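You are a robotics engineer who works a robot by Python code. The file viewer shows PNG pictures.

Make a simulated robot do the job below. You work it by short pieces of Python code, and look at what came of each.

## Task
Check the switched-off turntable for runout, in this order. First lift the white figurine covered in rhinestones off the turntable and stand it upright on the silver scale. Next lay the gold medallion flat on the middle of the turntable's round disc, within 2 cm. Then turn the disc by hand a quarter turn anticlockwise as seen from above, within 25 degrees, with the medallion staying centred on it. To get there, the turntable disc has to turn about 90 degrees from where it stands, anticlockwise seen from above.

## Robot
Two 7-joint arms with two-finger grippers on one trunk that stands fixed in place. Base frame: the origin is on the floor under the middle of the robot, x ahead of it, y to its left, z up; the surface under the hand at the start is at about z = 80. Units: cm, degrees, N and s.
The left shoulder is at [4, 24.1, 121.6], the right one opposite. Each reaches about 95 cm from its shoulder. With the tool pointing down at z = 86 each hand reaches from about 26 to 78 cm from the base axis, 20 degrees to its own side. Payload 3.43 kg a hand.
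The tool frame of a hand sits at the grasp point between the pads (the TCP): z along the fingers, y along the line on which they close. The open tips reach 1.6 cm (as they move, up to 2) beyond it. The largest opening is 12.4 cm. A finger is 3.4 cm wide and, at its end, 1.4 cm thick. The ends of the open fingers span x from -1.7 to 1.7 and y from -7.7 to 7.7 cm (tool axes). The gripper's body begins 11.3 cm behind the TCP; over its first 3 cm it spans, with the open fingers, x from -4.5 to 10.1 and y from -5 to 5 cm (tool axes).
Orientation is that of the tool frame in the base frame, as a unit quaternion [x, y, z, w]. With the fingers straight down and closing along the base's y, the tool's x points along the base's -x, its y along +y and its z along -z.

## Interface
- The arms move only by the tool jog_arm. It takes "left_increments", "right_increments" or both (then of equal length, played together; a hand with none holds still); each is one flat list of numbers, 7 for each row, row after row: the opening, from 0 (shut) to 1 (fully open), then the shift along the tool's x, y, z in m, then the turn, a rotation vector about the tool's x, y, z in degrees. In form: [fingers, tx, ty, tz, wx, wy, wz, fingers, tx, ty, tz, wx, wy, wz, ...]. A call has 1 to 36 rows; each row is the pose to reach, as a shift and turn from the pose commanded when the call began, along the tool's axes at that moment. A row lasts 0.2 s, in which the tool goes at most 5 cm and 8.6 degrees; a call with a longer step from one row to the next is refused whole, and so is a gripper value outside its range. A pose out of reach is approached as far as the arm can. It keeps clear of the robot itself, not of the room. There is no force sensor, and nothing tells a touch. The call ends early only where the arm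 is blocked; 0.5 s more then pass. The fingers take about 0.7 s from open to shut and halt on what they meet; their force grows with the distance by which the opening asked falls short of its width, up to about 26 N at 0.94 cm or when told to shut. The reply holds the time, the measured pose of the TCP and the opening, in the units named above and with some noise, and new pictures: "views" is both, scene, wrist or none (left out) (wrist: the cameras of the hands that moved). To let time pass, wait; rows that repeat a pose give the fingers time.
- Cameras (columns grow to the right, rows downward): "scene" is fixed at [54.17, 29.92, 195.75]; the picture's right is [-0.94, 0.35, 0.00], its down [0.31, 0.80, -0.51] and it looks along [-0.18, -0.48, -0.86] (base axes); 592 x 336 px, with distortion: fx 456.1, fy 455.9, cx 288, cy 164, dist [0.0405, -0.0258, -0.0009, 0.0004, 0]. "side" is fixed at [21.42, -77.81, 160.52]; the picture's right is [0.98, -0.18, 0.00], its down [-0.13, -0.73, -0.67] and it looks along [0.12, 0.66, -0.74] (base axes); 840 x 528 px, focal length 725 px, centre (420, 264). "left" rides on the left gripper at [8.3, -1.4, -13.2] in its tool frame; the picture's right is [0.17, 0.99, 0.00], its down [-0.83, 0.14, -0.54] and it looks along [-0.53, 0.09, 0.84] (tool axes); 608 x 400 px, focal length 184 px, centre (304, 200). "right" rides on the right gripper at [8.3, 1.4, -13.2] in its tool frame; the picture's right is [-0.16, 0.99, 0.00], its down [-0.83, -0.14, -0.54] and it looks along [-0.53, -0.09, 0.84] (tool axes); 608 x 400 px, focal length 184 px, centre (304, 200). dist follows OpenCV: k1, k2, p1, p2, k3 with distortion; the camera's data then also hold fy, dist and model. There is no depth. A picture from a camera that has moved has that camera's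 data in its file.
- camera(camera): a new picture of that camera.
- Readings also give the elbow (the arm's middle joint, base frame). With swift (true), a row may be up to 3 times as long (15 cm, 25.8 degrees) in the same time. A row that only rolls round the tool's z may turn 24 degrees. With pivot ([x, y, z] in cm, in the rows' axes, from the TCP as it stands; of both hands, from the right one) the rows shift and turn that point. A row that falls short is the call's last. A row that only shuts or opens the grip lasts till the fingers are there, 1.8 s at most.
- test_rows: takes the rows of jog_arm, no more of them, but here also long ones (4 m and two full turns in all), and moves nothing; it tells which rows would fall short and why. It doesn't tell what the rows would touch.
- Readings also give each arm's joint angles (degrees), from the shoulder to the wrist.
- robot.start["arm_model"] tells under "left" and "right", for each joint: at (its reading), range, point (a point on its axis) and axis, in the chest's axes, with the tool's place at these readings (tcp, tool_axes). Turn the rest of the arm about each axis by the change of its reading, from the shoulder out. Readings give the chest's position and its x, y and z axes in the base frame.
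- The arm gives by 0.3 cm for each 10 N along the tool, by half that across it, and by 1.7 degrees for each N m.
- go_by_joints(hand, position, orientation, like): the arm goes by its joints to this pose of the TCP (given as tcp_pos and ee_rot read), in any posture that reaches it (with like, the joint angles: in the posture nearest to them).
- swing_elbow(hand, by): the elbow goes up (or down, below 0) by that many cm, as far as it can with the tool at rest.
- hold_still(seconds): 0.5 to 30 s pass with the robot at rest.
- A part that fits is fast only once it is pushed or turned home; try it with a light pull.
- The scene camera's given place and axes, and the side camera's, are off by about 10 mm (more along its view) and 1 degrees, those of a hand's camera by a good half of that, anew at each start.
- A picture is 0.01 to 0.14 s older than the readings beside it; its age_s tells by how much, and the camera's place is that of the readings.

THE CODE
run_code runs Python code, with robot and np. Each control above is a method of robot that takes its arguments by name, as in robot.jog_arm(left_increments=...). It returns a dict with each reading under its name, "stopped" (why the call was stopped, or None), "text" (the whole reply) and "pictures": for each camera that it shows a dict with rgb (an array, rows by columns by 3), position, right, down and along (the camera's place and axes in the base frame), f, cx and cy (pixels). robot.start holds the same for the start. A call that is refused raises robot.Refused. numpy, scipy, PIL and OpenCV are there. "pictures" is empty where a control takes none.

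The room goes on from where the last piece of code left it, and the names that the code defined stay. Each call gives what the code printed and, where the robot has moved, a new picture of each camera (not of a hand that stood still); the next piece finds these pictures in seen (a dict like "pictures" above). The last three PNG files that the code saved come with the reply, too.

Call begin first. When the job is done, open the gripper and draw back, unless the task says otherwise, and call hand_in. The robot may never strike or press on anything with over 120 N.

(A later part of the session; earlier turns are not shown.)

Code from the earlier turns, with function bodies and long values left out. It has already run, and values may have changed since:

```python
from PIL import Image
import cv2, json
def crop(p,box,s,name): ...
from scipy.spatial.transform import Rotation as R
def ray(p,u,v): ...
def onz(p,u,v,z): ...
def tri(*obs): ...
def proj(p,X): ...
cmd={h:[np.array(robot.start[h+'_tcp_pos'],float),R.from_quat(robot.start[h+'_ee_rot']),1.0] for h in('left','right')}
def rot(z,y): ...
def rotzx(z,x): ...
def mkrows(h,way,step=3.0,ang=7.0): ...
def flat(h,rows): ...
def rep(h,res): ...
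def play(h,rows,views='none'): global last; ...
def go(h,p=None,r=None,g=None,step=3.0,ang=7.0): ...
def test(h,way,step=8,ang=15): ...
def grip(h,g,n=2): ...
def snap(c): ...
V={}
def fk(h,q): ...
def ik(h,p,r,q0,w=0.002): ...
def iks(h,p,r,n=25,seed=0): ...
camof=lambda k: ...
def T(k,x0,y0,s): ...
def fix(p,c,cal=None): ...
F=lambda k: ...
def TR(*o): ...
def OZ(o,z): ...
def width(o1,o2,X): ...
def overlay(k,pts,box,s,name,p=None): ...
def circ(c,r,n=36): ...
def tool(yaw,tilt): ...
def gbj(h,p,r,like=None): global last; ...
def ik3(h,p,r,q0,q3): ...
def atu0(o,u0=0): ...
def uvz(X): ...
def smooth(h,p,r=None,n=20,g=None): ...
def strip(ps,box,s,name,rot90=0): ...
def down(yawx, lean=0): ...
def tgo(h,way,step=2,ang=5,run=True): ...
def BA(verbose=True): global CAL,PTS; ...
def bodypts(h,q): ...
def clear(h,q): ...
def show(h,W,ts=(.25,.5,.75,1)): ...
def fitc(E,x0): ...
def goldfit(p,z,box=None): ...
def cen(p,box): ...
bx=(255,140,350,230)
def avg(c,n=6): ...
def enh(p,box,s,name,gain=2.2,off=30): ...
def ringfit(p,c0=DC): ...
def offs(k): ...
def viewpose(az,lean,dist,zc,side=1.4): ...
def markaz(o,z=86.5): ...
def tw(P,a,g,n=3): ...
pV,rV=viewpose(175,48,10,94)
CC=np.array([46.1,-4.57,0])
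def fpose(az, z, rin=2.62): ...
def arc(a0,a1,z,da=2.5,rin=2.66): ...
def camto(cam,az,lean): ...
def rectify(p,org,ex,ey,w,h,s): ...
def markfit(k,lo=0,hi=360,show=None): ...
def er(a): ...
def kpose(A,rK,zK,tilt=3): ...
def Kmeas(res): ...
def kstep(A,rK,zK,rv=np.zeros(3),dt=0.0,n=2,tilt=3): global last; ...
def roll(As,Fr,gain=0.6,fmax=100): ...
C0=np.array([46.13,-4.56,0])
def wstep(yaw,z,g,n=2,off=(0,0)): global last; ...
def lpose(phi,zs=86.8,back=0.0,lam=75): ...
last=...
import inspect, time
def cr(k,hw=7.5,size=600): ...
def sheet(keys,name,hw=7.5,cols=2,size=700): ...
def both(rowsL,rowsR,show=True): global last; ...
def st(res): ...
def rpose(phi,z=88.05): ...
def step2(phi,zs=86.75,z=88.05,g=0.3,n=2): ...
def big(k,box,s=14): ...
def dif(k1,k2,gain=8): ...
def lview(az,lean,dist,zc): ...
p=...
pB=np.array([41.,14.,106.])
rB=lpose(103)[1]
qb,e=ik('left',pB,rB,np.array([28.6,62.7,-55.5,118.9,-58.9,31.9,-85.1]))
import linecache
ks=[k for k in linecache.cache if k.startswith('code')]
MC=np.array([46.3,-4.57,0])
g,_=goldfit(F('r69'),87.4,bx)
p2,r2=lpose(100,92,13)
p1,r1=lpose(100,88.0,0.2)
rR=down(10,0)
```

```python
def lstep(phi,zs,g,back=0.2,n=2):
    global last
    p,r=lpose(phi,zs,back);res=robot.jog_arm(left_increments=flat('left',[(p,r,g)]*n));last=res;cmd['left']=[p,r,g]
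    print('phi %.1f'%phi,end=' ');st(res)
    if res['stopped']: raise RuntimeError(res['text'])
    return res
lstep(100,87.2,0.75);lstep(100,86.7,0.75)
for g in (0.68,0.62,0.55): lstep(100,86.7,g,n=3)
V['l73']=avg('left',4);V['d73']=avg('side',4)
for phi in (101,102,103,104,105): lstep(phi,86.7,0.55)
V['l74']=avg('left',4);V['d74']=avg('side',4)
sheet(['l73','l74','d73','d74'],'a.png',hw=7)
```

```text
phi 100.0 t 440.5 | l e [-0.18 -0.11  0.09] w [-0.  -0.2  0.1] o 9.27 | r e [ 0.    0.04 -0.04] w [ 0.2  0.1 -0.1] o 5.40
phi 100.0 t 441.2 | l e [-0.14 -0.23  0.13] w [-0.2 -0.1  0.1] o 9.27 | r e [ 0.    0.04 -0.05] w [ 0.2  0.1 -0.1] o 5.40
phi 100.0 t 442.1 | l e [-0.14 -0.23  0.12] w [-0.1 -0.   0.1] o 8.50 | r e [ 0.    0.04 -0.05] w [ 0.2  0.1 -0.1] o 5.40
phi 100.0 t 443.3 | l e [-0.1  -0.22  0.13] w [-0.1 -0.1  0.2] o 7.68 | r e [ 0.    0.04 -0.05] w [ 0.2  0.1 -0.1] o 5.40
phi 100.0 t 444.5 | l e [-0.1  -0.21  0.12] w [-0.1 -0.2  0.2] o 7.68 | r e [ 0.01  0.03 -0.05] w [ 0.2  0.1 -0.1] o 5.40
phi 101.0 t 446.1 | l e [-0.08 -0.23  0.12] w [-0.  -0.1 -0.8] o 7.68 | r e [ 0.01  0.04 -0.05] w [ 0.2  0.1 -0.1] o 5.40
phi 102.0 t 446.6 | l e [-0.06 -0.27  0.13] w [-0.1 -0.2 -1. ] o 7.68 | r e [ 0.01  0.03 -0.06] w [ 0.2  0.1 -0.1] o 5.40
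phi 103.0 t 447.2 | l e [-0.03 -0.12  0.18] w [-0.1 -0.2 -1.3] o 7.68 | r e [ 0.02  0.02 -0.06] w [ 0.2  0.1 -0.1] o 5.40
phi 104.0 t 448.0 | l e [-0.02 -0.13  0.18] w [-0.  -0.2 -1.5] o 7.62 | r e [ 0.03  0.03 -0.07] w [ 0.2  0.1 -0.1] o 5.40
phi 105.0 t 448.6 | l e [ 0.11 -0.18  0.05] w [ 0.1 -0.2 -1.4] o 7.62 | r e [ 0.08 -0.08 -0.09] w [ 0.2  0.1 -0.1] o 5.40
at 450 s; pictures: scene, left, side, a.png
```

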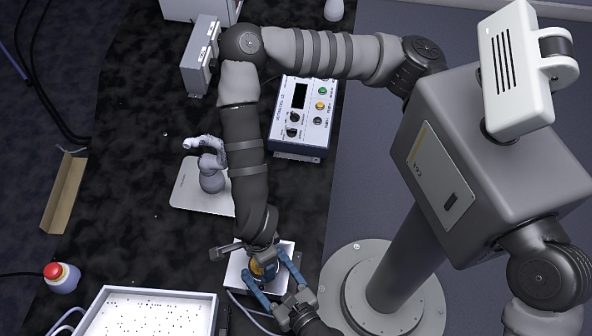

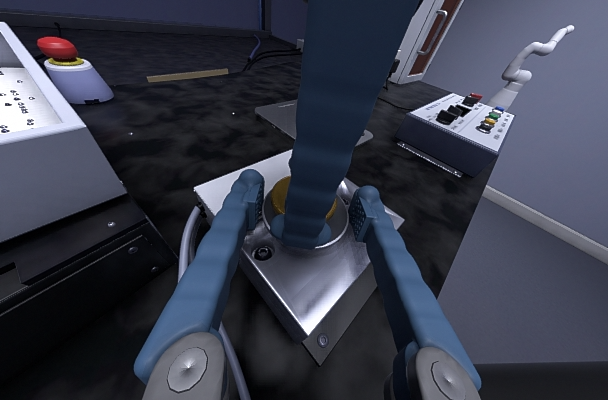

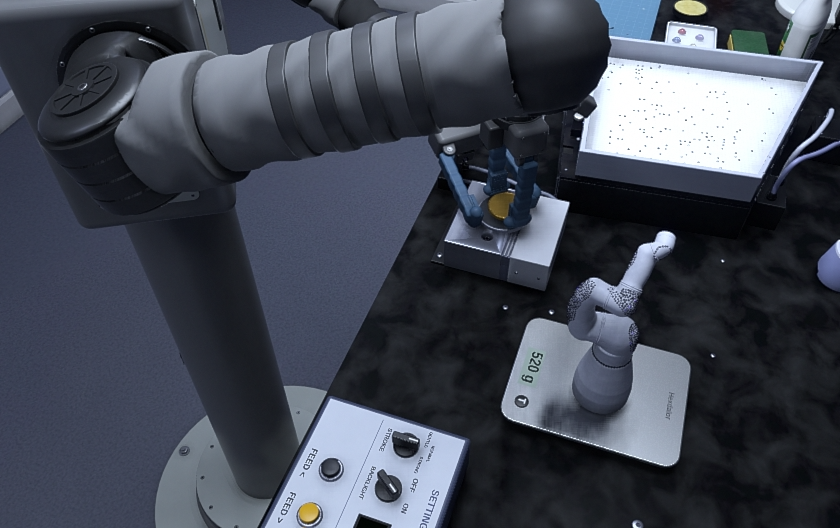

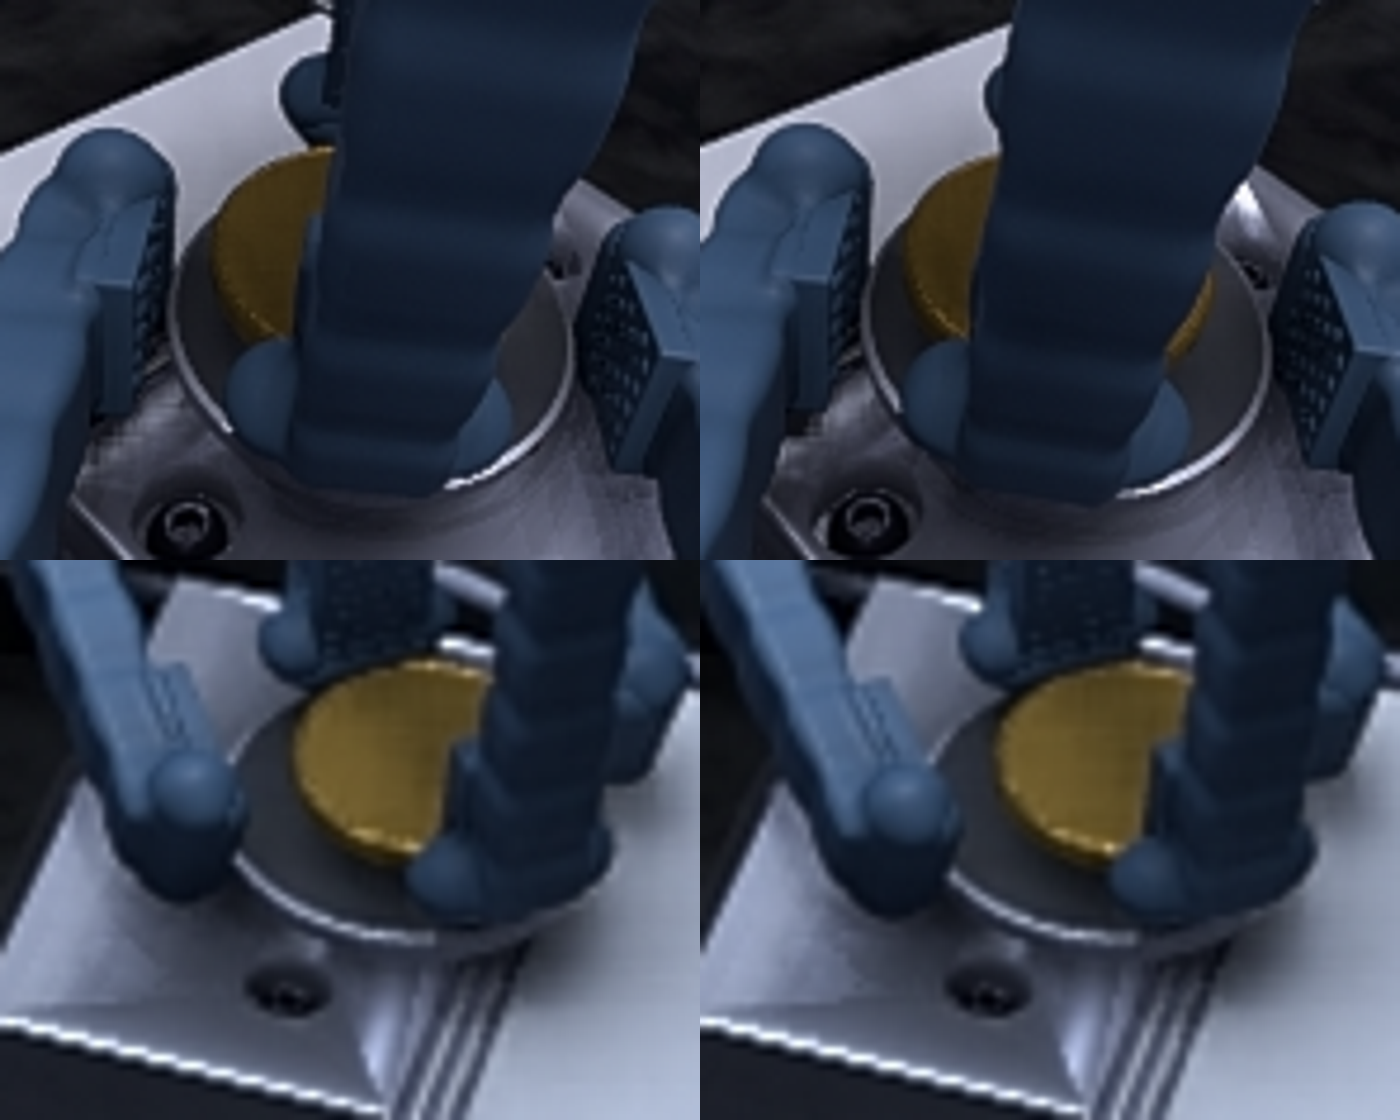

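```python
lstep(103.6,86.7,0.55);lstep(103.6,86.7,0.75,n=3);lstep(100,86.9,0.75)
MC=np.array([46.1,-4.57,0])
play('right',[(MC+[0,0,89.5],rR,0.35)]*2)
for z in(89.25,89.05,88.9):
    play('right',[(MC+[0,0,z],rR,0.35)]*2)
play('right',[(MC+[0,0,88.97],rR,g) for g in(0.39,0.42,0.45,0.48,0.51,0.54,0.54)])
go('right',MC+[0,0,90.2],step=0.5)
go('right',C0+[0,0,90.2],g=0.74);grip('right',0.74,2)
V['r75']=avg('right',4);V['l75']=avg('left',2);V['d75']=avg('side',4);offs('r75')
sheet(['r75','l75','d75'],'a.png',hw=7)
```

```text
phi 103.6 t 450.2 | l e [ 0.07 -0.17  0.05] w [-0.3 -0.2  0.7] o 7.62 | r e [ 0.05 -0.1  -0.07] w [ 0.2  0.1 -0.1] o 5.40
phi 103.6 t 451.4 | l e [-0.09 -0.    0.08] w [-0.1  0.1  0.1] o 9.28 | r e [ 0.05 -0.08 -0.07] w [ 0.2  0.1 -0.1] o 5.40
phi 100.0 t 452.1 | l e [-0.02 -0.13  0.01] w [0.  0.  0.3] o 9.28 | r e [ 0.05 -0.08 -0.06] w [ 0.2  0.1 -0.1] o 5.40
right t 452.7 pos [46.08, -4.6, 89.56] err [-0.02 -0.03  0.06] rerr [ 0.22  0.13 -0.13] open 5.4 J [109.1, 16.3, -125.7, 106.1, -96.3, 66.7, 52.2] elb [38.7, -32.08, 131.8] stopped None
right t 453.6 pos [46.18, -4.55, 89.13] err [ 0.08  0.02 -0.12] rerr [ 0.22  0.13 -0.13] open 5.4 J [108.8, 16.3, -125.8, 106.0, -96.5, 66.5, 52.4] elb [38.46, -32.13, 131.32] stopped None
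right t 454.1 pos [46.12, -4.64, 89.16] err [ 0.02 -0.07  0.11] rerr [ 0.22  0.13 -0.13] open 5.4 J [108.7, 16.2, -125.8, 105.9, -96.6, 66.4, 52.5] elb [38.5, -31.97, 131.29] stopped None
right t 454.5 pos [46.07, -4.53, 88.87] err [-0.03  0.04 -0.03] rerr [ 0.22  0.13 -0.13] open 5.4 J [108.6, 16.2, -125.9, 105.9, -96.7, 66.3, 52.5] elb [38.5, -31.97, 131.29] stopped None
right t 456.7 pos [46.05, -4.51, 88.86] err [-0.05  0.06 -0.11] rerr [ 0.22  0.13 -0.13] open 6.71 J [108.6, 16.2, -125.9, 105.9, -96.7, 66.3, 52.6] elb [38.58, -31.92, 131.37] stopped None
right t 457.8 pos [46.01, -4.57, 90.26] err [-0.09  0.    0.06] rerr [ 0.22  0.13 -0.13] open 6.71 J [109.8, 16.6, -125.3, 106.4, -95.9, 67.3, 51.8] elb [38.48, -32.09, 131.95] stopped None
right t 458.5 pos [46.01, -4.57, 90.27] err [-0.12 -0.01  0.07] rerr [ 0.22  0.13 -0.13] open 9.17 J [109.8, 16.6, -125.3, 106.4, -95.9, 67.3, 51.8] elb [38.48, -32.09, 131.95] stopped None
right t 459.0 pos [46.01, -4.57, 90.26] err [-0.12 -0.01  0.06] rerr [ 0.22  0.13 -0.13] open 9.17 J [109.8, 16.6, -125.3, 106.4, -95.9, 67.3, 51.8] elb [38.48, -32.09, 131.95] stopped None
r75 offset [ 0.05 -0.07] az -53 r 0.08
at 460 s; pictures: scene, right, left, side, a.png
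```

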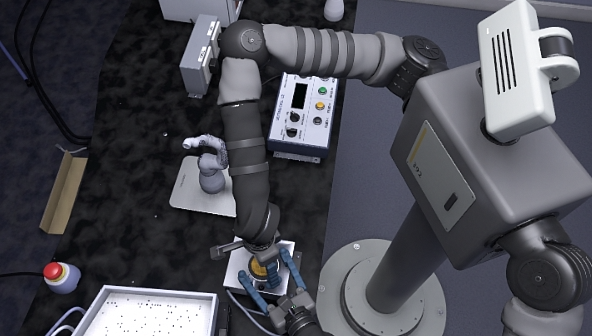

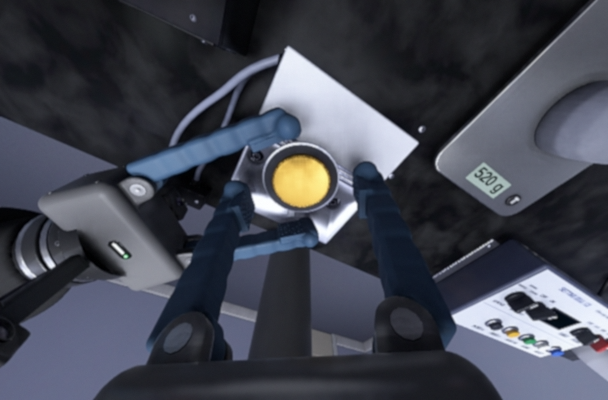

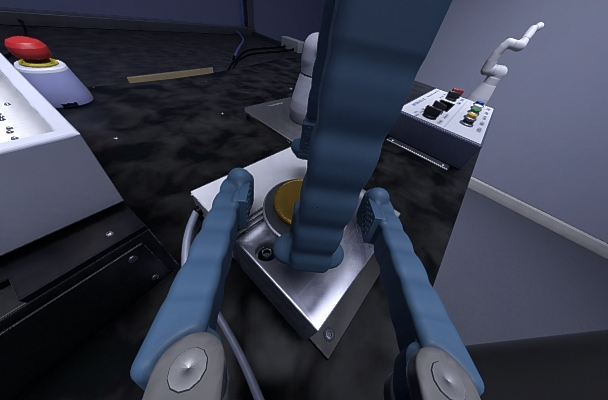

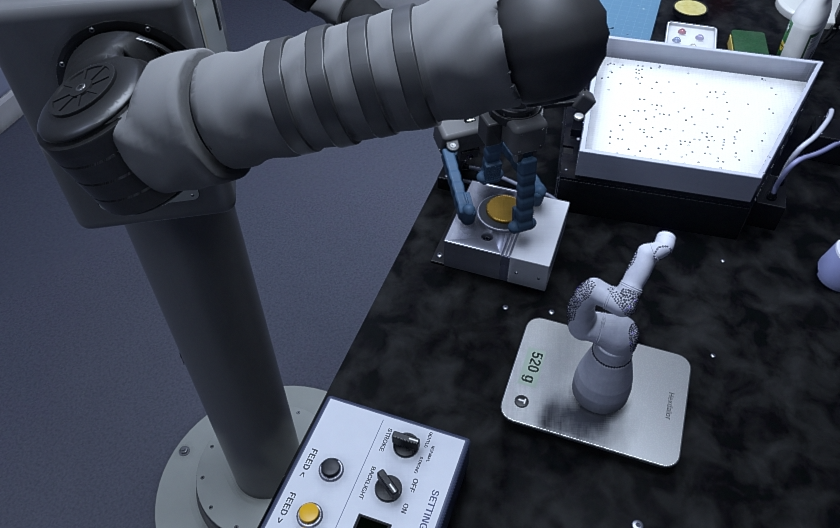

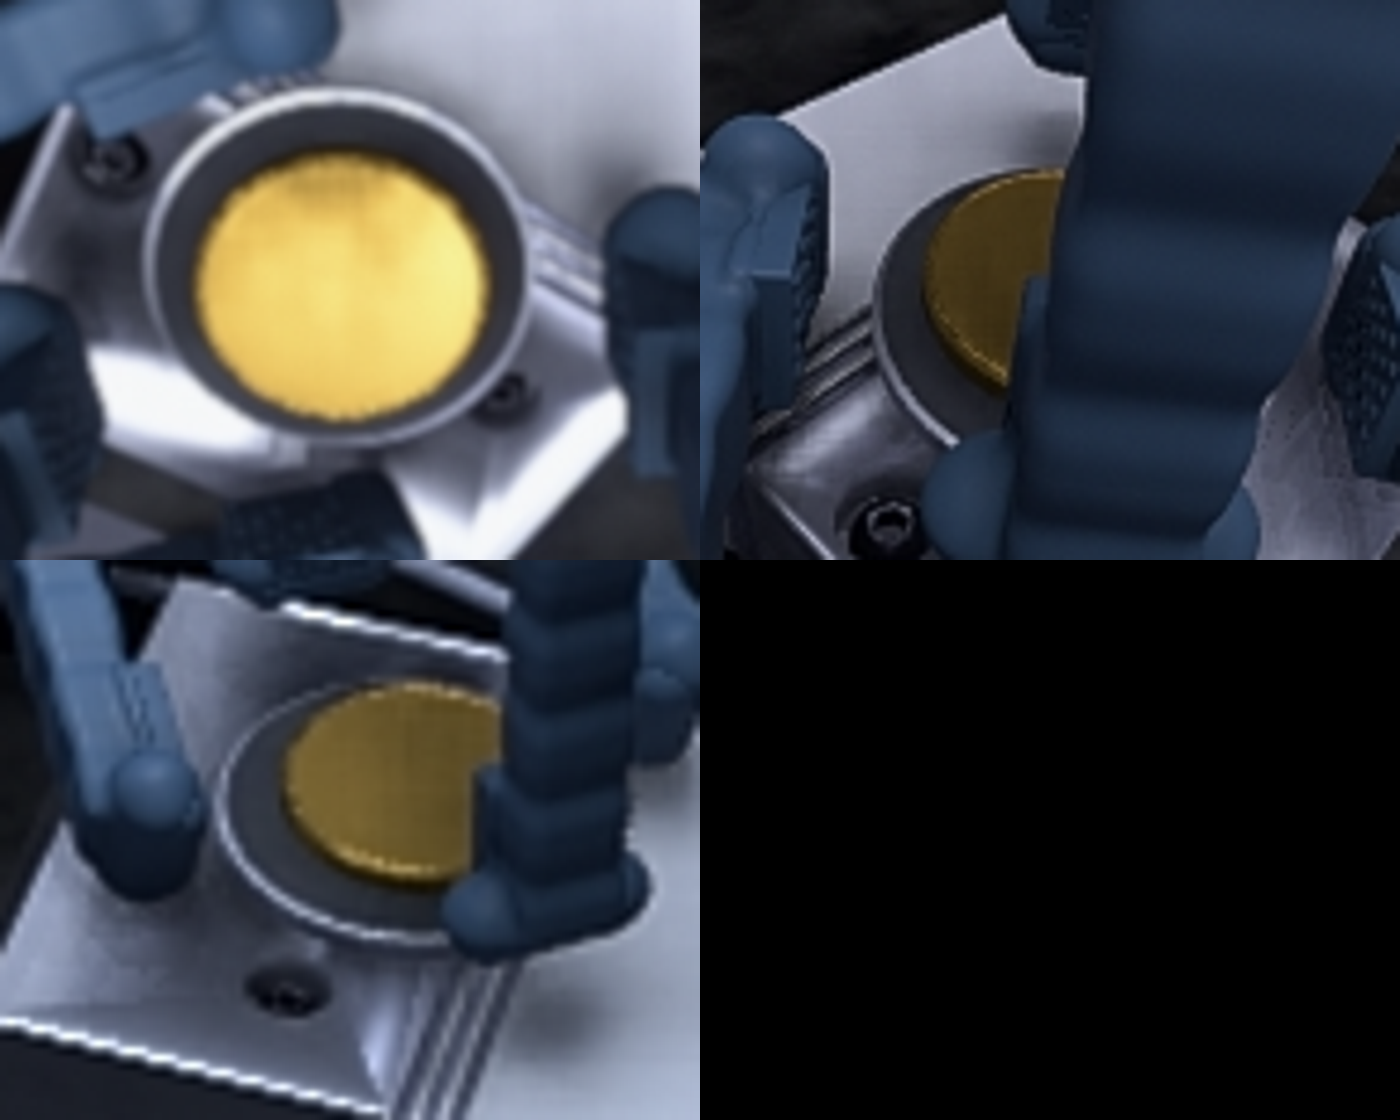

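```python
def L_(phi,g,zs=86.68,back=0.25): p,r=lpose(phi,zs,back);return (p,r,g)
def R_(phi,g,z=88.05): p,r=rpose(phi,z);return (p,r,g)
go('right',C0+[0,0,88.6],step=0.6)
both([L_(100,0.75)]*2,[R_(100,0.74)]*2)
for g in (0.68,0.62,0.45): both([L_(100,g)]*3,[R_(100,g)]*3)
V['d76']=avg('side',4)
for a in (100,104,108,112):
    ph=np.linspace(a,a+4,17)[1:]
    print('phi',a+4,end=' ');res=both([L_(x,0.45) for x in ph],[R_(x,0.45) for x in ph])
    if min(res['left_opening'],res['right_opening'])<7.4: break
V['d77']=avg('side',4);V['l77']=avg('left',2);V['r77']=avg('right',2)
sheet(['r77','l77'],'b.png',hw=8)
box=(470,180,545,245);s=9
ims=[big('d76',box,s),big('d77',box,s),dif('d76','d77',4)]
S_=Image.new('RGB',(ims[0].width*2,ims[0].height*2))
for i,im in enumerate(ims): S_.paste(im,((i%2)*im.width,(i//2)*im.height))
S_.save('a.png')
```

```text
right t 461.1 pos [46.37, -4.55, 88.7] err [0.24 0.01 0.1 ] rerr [ 0.22  0.13 -0.13] open 9.17 J [108.1, 16.1, -126.0, 105.6, -97.1, 66.2, 52.7] elb [38.55, -31.78, 130.81] stopped None
t 461.8 | l e [-0.05  0.    0.13] w [0.  0.  0.3] o 9.28 | r e [-0.01 -0.05 -0.07] w [ 0.2  0.1 -0.1] o 9.17
t 462.9 | l e [-0.05  0.    0.14] w [0.  0.  0.3] o 8.42 | r e [-0.01 -0.05 -0.08] w [ 0.2  0.1 -0.1] o 8.37
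t 464.6 | l e [-0.07  0.02  0.14] w [-0.3 -0.1  0.2] o 7.68 | r e [-0.02 -0.02 -0.07] w [ 0.2  0.1 -0.1] o 7.74
t 465.8 | l e [-0.07  0.01  0.14] w [-0.5 -0.1  0.1] o 7.68 | r e [ 0.06  0.12 -0.02] w [ 0.2  0.1 -0.1] o 7.68
phi 104 t 470.0 | l e [-0.07 -0.03  0.07] w [-0.   0.  -0.5] o 7.64 | r e [ 0.09  0.13 -0.01] w [ 0.2  0.  -1.8] o 7.68
phi 108 t 473.5 | l e [ 0.01 -0.14 -0.08] w [ 0.  -0.  -1.1] o 7.64 | r e [0.11 0.15 0.  ] w [ 0.2  0.  -2.6] o 7.64
phi 112 t 477.2 | l e [ 0.04 -0.15 -0.07] w [ 0.1 -0.2 -1.8] o 7.67 | r e [0.13 0.13 0.01] w [ 0.3  0.1 -3.2] o 7.69
phi 116 t 480.9 | l e [-0.03  0.11  0.15] w [ 0.  -0.1 -1.4] o 7.67 | r e [0.01 0.07 0.01] w [ 0.5 -0.  -2.3] o 7.69
at 481 s; pictures: scene, right, left, side, b.png, a.png
```

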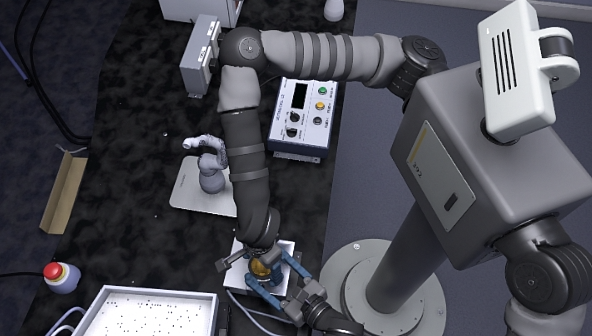

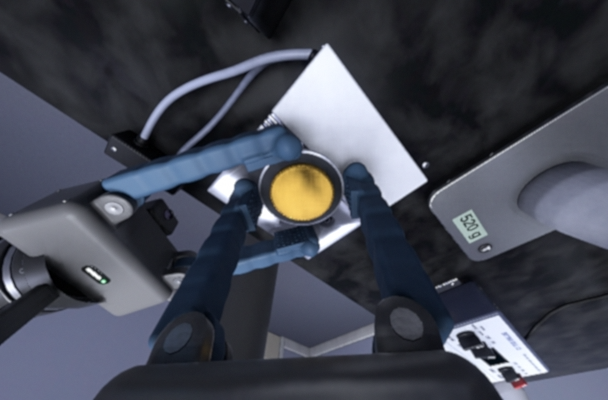

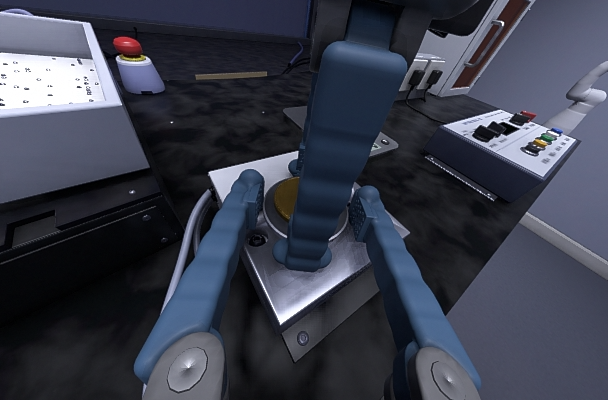

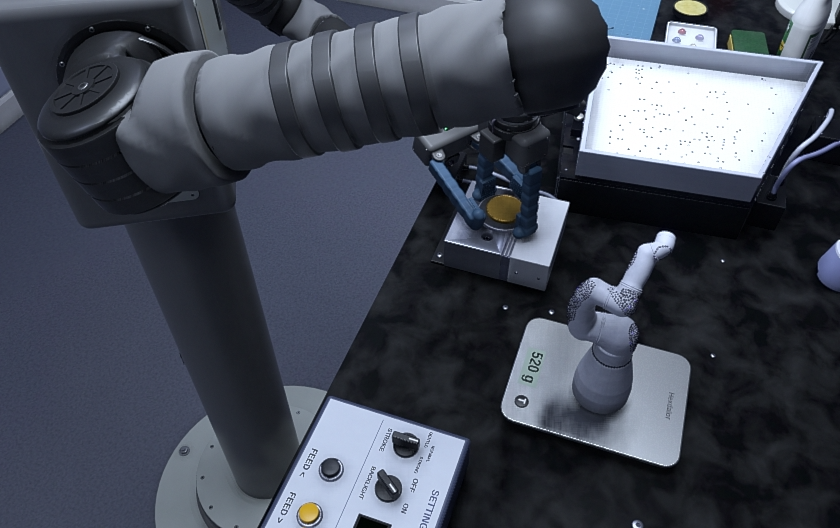

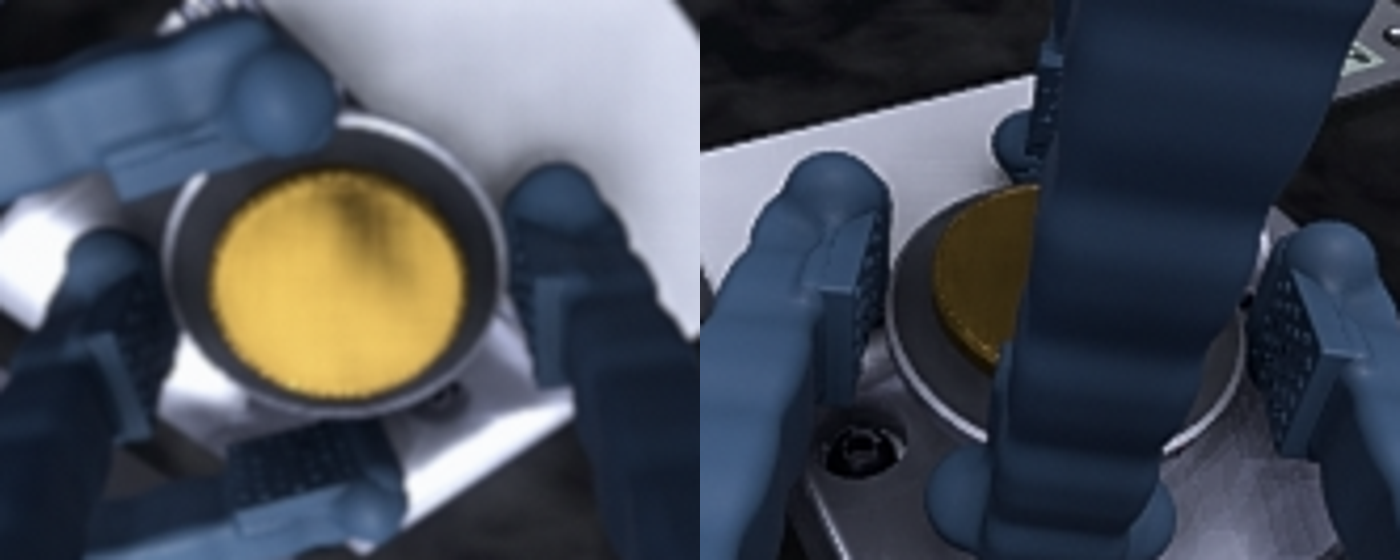

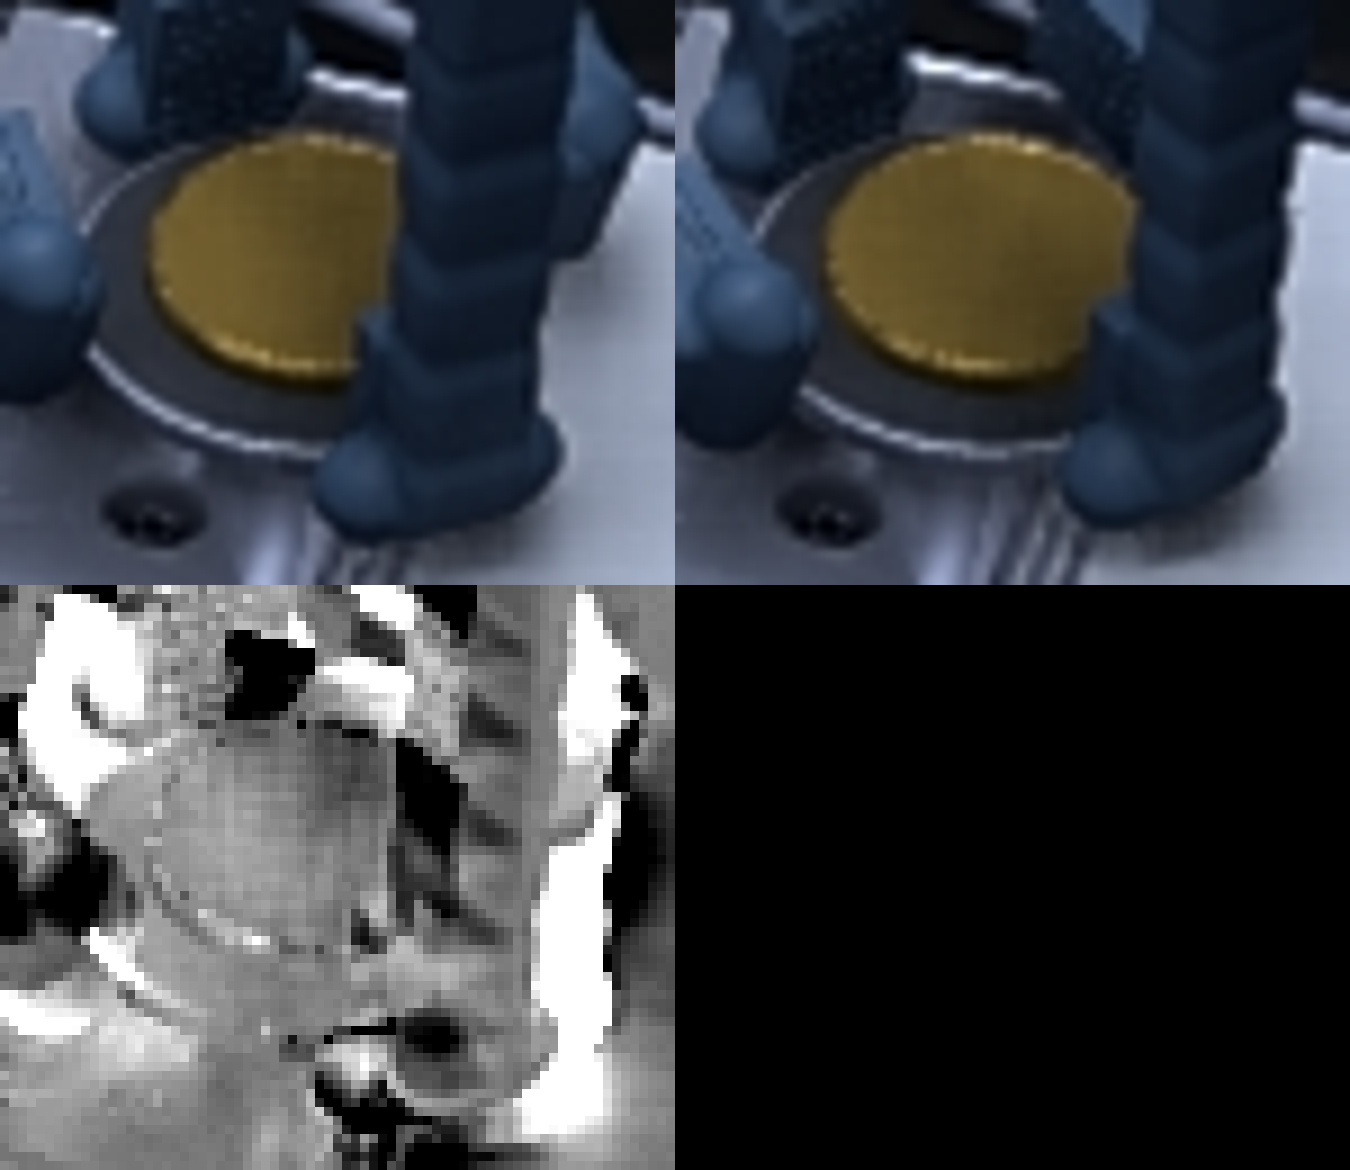

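```python
both([L_(114.5,0.45)]*2,[R_(114,0.45)]*2)
both([L_(114.5,0.75)]*3,[R_(114,0.74)]*3)
V['d78']=avg('side',4)
p1,r1=lpose(114.5,87.6,0.25);p2,r2=lpose(108,92,13)
tgo('left',[(p1,r1,0.75),(p2,r2,0.75)])
tgo('right',[(C0+[0,0,96],down(24,0),0.74)])
tgo('right',[(C0+[0,0,96],down(175,20),0.9),(pV,rV,None)])
V['r79']=avg('right',6);print(markfit('r79',120,230))
sheet(['r79','r64'],'a.png',hw=6)
```

```text
t 482.0 | l e [-0.1   0.14  0.15] w [-0.  -0.2  0.6] o 7.65 | r e [-0.01  0.07  0.02] w [0.4 0.1 0.2] o 7.69
t 483.2 | l e [0.06 0.06 0.11] w [ 0. -0.  0.] o 9.27 | r e [ 0.01 -0.02  0.06] w [-0.2  0.2  0.2] o 9.19
left t 485.8 pos [41.82, 8.68, 93.43] err [ 0.03 -0.02  0.17] rerr [ 0.13 -0.03 -0.02] open 9.27 J [23.8, 64.4, -53.9, 124.7, -65.8, 22.3, -74.1] elb [12.92, 56.03, 105.96] stopped None
right t 487.2 pos [46.04, -4.49, 95.88] err [-0.09  0.07 -0.12] rerr [-0.14  0.09  0.13] open 9.19 J [115.4, 17.9, -122.3, 107.2, -91.5, 72.7, 33.2] elb [37.0, -32.96, 135.31] stopped None
right t 495.6 pos [51.53, -6.32, 91.36] err [0.16 0.1  0.02] rerr [0.04 0.05 0.12] open 11.1 J [118.9, -2.7, -145.0, 125.5, -160.6, 78.0, -49.4] elb [37.24, -20.67, 136.88] stopped None
(np.float64(150.84), array([46.08, -4.55,  3.74]), 0.26)
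at 497 s; pictures: scene, right, left, side, a.png
```

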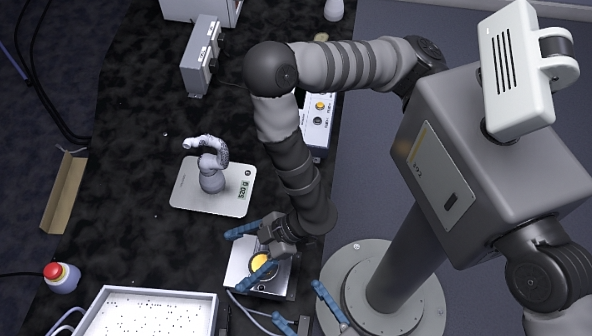

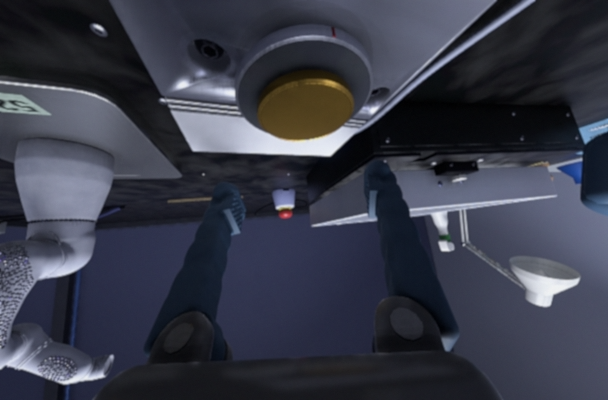

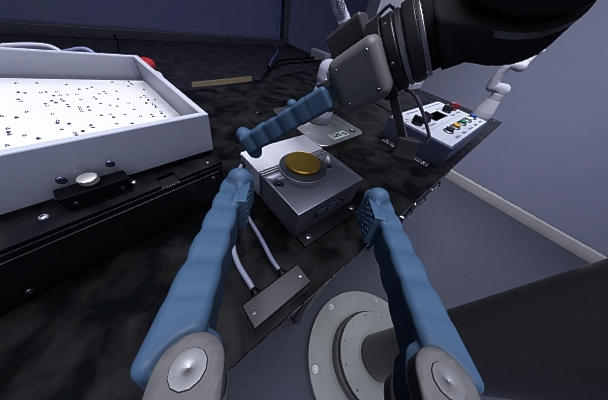

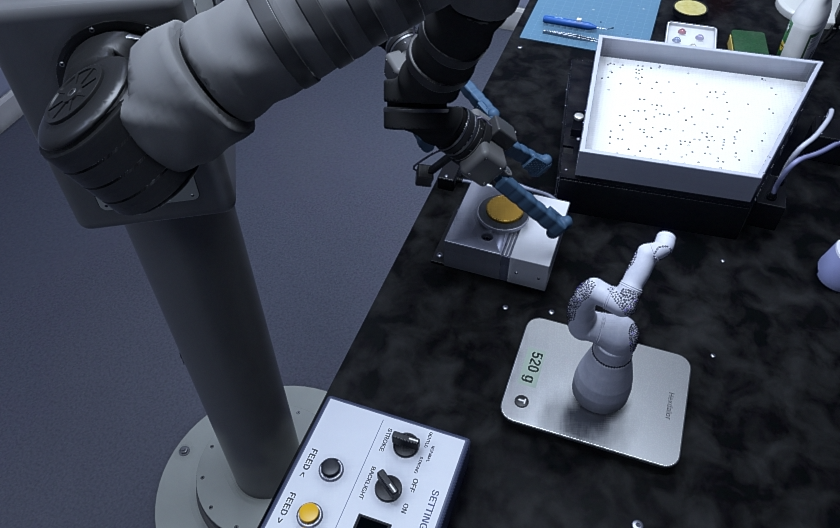

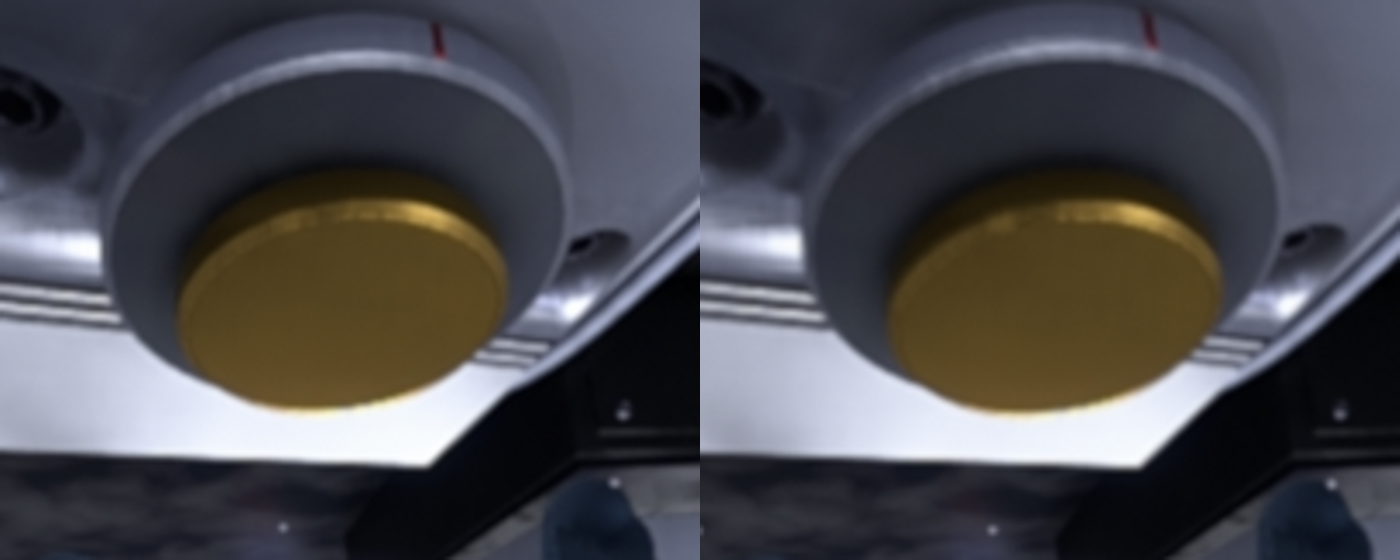

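```python
def gray(k): return np.asarray(V[k]['rgb']).astype(np.float32).mean(2)
def markpx(k):
    im=np.asarray(V[k]['rgb']).astype(float);red=im[...,0]-0.5*(im[...,1]+im[...,2]);sub=red[15:48,315:350];sub=sub-np.median(sub)
    w=np.clip(sub-0.3*sub.max(),0,None);yy,xx=np.mgrid[15:48,315:350];return np.array([(w*xx).sum()/w.sum(),(w*yy).sum()/w.sum()])
ref='r79';G0=np.log(gray(ref)+8)
im=np.asarray(V[ref]['rgb']).astype(float);gold=cv2.dilate(((im[...,0]-im[...,2])>8).astype(np.uint8),np.ones((9,9),np.uint8))
mask=np.zeros(G0.shape,np.uint8);mask[14:112,185:395]=255;mask[gold>0]=0
hp=lambda g:(g-cv2.GaussianBlur(g,(0,0),4)).astype(np.float32)
for k in ['r38','r42','r52','r64','r79']:
    G=np.log(gray(k)+8);W=np.eye(2,3,dtype=np.float32)
    cc,W=cv2.findTransformECC(hp(G),hp(G0),W,cv2.MOTION_AFFINE,(3,200,1e-7),mask,3)
    m=markpx(k);print(k,'cc %.3f'%cc,'mark',m.round(2),'in ref',(W@np.r_[m,1]).round(2))
p=F('r79');print([proj(p,np.r_[CC[:2],86.5]+3.92*er(a)) for a in (150,151)])
```

```text
Traceback (most recent call last):
  File "code130", line 11, in <module>
    cc,W=cv2.findTransformECC(hp(G),hp(G0),W,cv2.MOTION_AFFINE,(3,200,1e-7),mask,3)
         ~~~~~~~~~~~~~~~~~~~~^^^^^^^^^^^^^^^^^^^^^^^^^^^^^^^^^^^^^^^^^^^^^^^^^^^^^^
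cv2.error: OpenCV(4.12.0) /io/opencv/modules/video/src/ecc.cpp:589: error: (-7:Iterations do not converge) The algorithm stopped before its convergence. The correlation is going to be minimized. Images may be uncorrelated or non-overlapped in function 'findTransformECC'
at 497 s; pictures: none, as the robot has not moved
```

```python
for k in ['r38','r42','r52','r64','r79']:
    G=np.log(gray(k)+8)
    T=hp(G0)[20:70,200:380];mt=cv2.matchTemplate(hp(G)[5:90,185:400],T,cv2.TM_CCOEFF_NORMED);_,mx,_,loc=cv2.minMaxLoc(mt)
    dx,dy=loc[0]+185-200,loc[1]+5-20
    W=np.array([[1,0,-dx],[0,1,-dy]],np.float32)
    try:
        cc,W=cv2.findTransformECC(hp(G)[:130,160:420].copy(),hp(G0)[:130,160:420].copy(),W,cv2.MOTION_AFFINE,(3,200,1e-7),mask[:130,160:420].copy(),3)
    except Exception as e: cc=-1
    m=markpx(k);print(k,dx,dy,'cc %.3f'%cc,'mark',m.round(2),'in ref',(W@np.r_[m-[160,0],1]+[160,0]).round(2))
p=F('r79');print([proj(p,np.r_[CC[:2],86.5]+3.92*er(a)) for a in (150,151)])
```

```text
r38 0 5 cc 0.973 mark [332.84  38.57] in ref [333.94  33.09]
r42 2 2 cc 0.980 mark [335.5   34.76] in ref [334.53  32.72]
r52 2 0 cc 0.983 mark [335.47  32.15] in ref [334.34  32.4 ]
r64 -1 0 cc 0.988 mark [333.27  32.52] in ref [334.17  33.  ]
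r79 0 0 cc 1.000 mark [333.54  33.03] in ref [333.54  33.03]
[array([334.47,  31.44]), array([332.91,  31.01])]
at 497 s; pictures: none, as the robot has not moved
```

```python
tgo('right',[(C0+[0,0,96],down(175,20),0.76),(C0+[0,0,92],down(140,0),0.76),(C0+[0,0,89],down(140,0),0.76)])
wstep(140,88.05,0.76)
for g in (0.68,0.62,0.45): wstep(140,88.05,g,3)
wstep(141,88.05,0.45);wstep(142,88.05,0.45)
t0=time.time();H=[]
for i in range(3):
    V[f'd8{i}']=avg('side',4);V[f'r8{i}']=avg('right',4)
    if i<2:
        res=robot.hold_still(seconds=30);last=res;st(res)
    print(markfit(f'r8{i}',130,175),time.time()-t0)
box=(470,180,545,245);s=9
ims=[big('d80',box,s),big('d82',box,s),dif('d80','d81',8),dif('d80','d82',8)]
S_=Image.new('RGB',(ims[0].width*2,ims[0].height*2))
for i,im in enumerate(ims): S_.paste(im,((i%2)*im.width,(i//2)*im.height))
S_.save('a.png')
sheet(['r80','r82'],'b.png',hw=7)
```

```text
right t 500.5 pos [46.12, -4.52, 88.93] err [-0.01  0.04 -0.07] rerr [-0.25 -0.03 -0.35] open 9.43 J [111.4, 13.9, -129.6, 105.9, -92.5, 62.1, -76.9] elb [38.59, -30.51, 133.11] stopped None
yaw 140.0 z 88.05 g 9.42 pos [46.23 -4.62 88.12] e [ 0.1  -0.06  0.07] w [-0.15 -0.07  0.01] open 9.43 None
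yaw 140.0 z 88.05 g 8.43 pos [46.23 -4.62 88.09] e [ 0.1  -0.06  0.04] w [-0.15 -0.07  0.01] open 8.4 None
yaw 140.0 z 88.05 g 7.68 pos [46.23 -4.62 88.09] e [ 0.1  -0.06  0.04] w [-0.15 -0.07  0.01] open 7.71 None
yaw 140.0 z 88.05 g 5.58 pos [46.22 -4.64 88.09] e [ 0.09 -0.08  0.04] w [-0.22  0.08  0.01] open 7.69 None
yaw 141.0 z 88.05 g 5.58 pos [46.22 -4.63 88.09] e [ 0.09 -0.07  0.04] w [-0.25 -0.03 -1.13] open 7.69 None
yaw 142.0 z 88.05 g 5.58 pos [46.22 -4.63 88.09] e [ 0.09 -0.07  0.04] w [-0.22  0.07 -2.09] open 7.69 None
t 536.7 | l e [ 0.03 -0.03  0.13] w [ 0.1  0.  -0.1] o 9.27 | r e [ 0.08 -0.05  0.03] w [-0.5  0.  -1.3] o 7.69
(np.float64(151.59), array([46.17, -4.48,  3.68]), 0.02) 44.21781826019287
t 567.7 | l e [ 0.03 -0.03  0.13] w [ 0.1  0.  -0.1] o 9.27 | r e [ 0.08 -0.05  0.03] w [-0.4  0.  -0.9] o 7.69
(np.float64(152.21), array([46.22, -4.54,  3.69]), 0.019) 87.97268462181091
(np.float64(152.25), array([46.21, -4.53,  3.72]), 0.021) 98.37270641326904
at 569 s; pictures: scene, right, side, a.png, b.png
```

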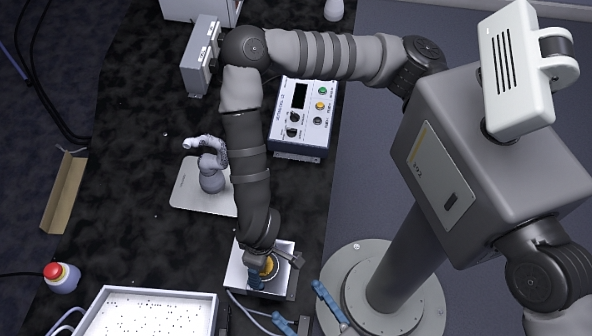

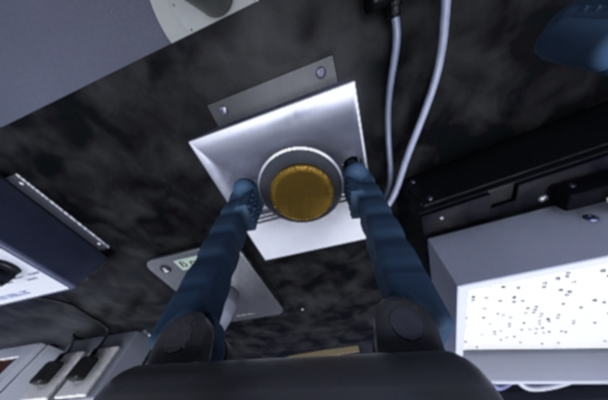

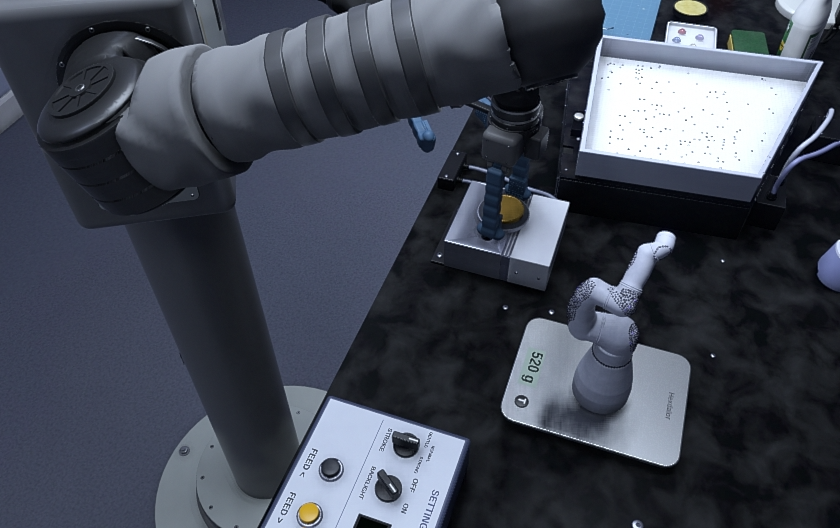

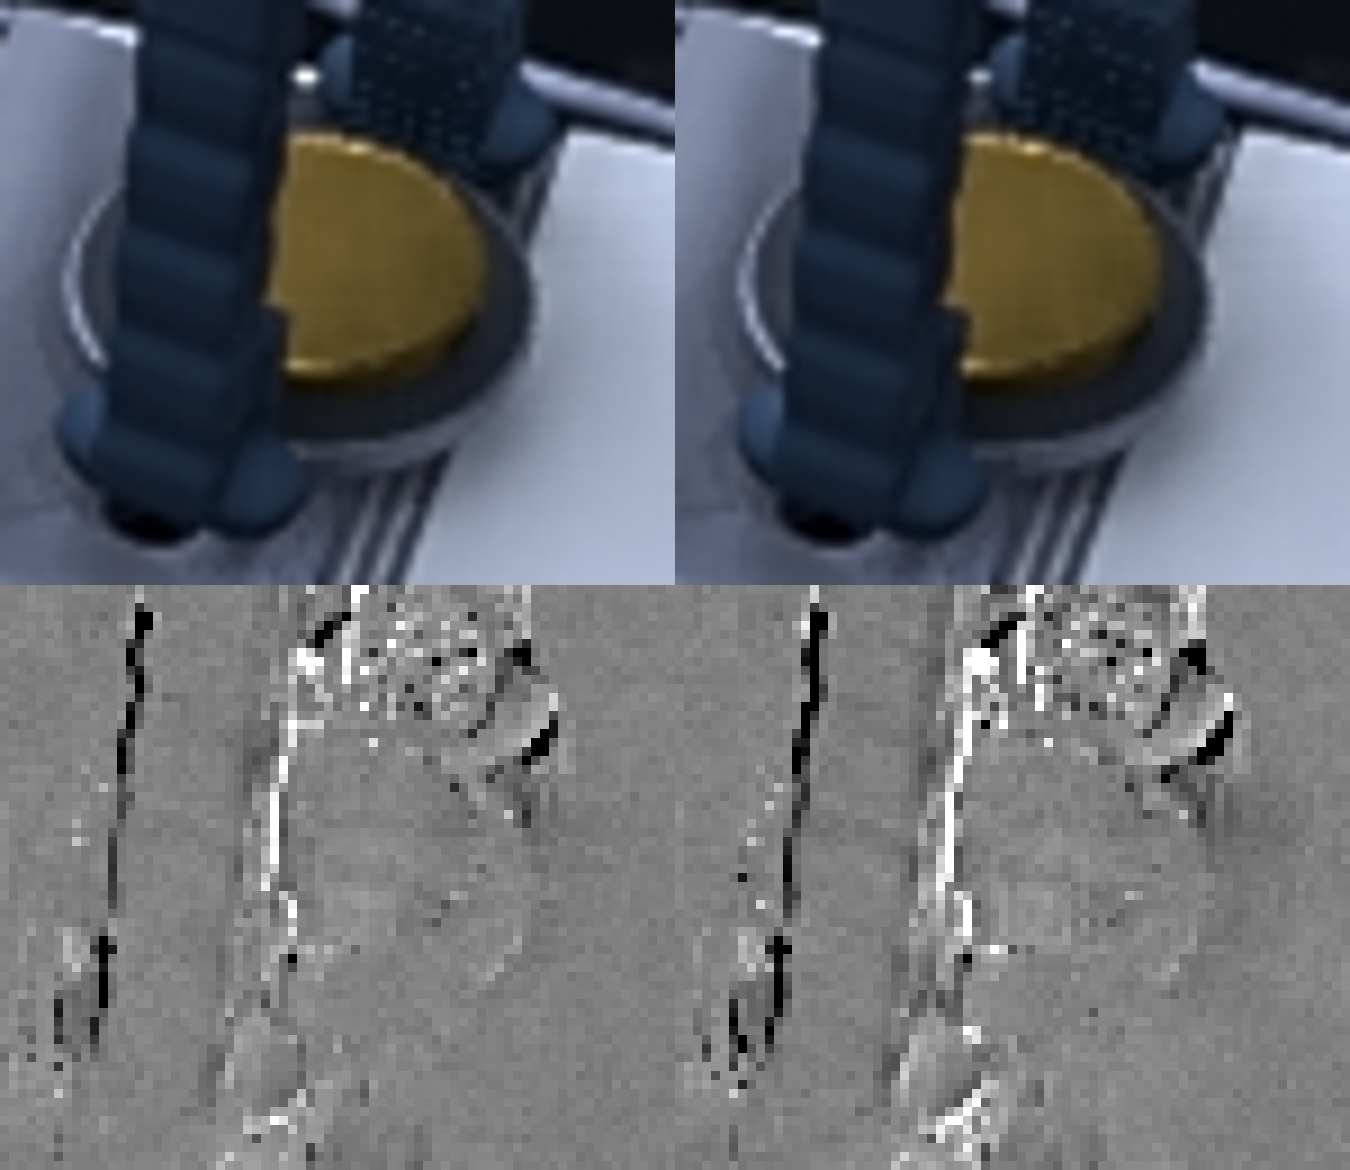

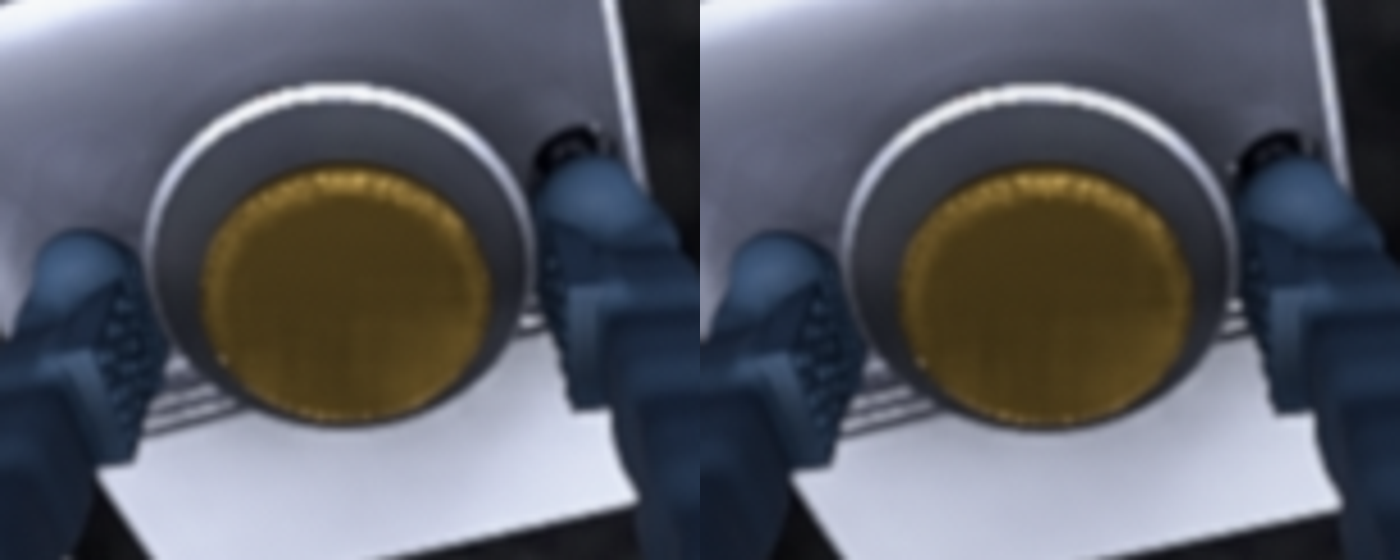

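```python
def myaw(res):
    x=R.from_quat(res['right_ee_rot']).apply([1,0,0]);return np.degrees(np.arctan2(x[1],x[0]))%360
LOG=[]
def creep(T,lag=2.3,dt=7,z=88.05,g=0.45,ymax=999,every=4):
    global last
    t1=last['time']+T;i=0
    while last['time']<t1:
        y=myaw(last)
        if y>=ymax: break
        p_=C0+[0,0,z];r_=down(y+lag,0)
        res=robot.jog_arm(right_increments=flat('right',[(p_,r_,g)]));cmd['right']=[p_,r_,g]
        if res['stopped']: print(res['text']);last=res;return
        res=robot.hold_still(seconds=dt);last=res
        LOG.append((res['time'],myaw(res),res['right_opening'],*res['right_tcp_pos']))
        if i%every==0: print('t %.0f yaw %.2f'%(res['time'],myaw(res)),'open',res['right_opening'],'pos',res['right_tcp_pos'])
        i+=1
        if res['right_opening']<7.5 or res['right_tcp_pos'][2]>88.3: print('grip changed');break
creep(240)
V['r83']=avg('right',6);print(markfit('r83',130,185),myaw(last))
sheet(['r82','r83'],'b.png',hw=7)
```

```text
t 576 yaw 141.46 open 7.69 pos [46.2, -4.61, 88.08]
t 606 yaw 143.38 open 7.69 pos [46.22, -4.62, 88.08]
t 636 yaw 145.34 open 7.62 pos [46.23, -4.61, 88.08]
t 666 yaw 146.76 open 7.62 pos [46.22, -4.61, 88.08]
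t 695 yaw 147.48 open 7.62 pos [46.2, -4.59, 88.08]
t 724 yaw 148.42 open 7.62 pos [46.21, -4.6, 88.08]
t 754 yaw 149.15 open 7.68 pos [46.22, -4.6, 88.08]
t 783 yaw 149.87 open 7.68 pos [46.23, -4.6, 88.08]
t 812 yaw 150.45 open 7.68 pos [46.23, -4.6, 88.08]
(np.float64(155.72), array([46.11, -4.39,  3.71]), 0.015) 150.45426797190166
at 814 s; pictures: scene, right, side, b.png
```

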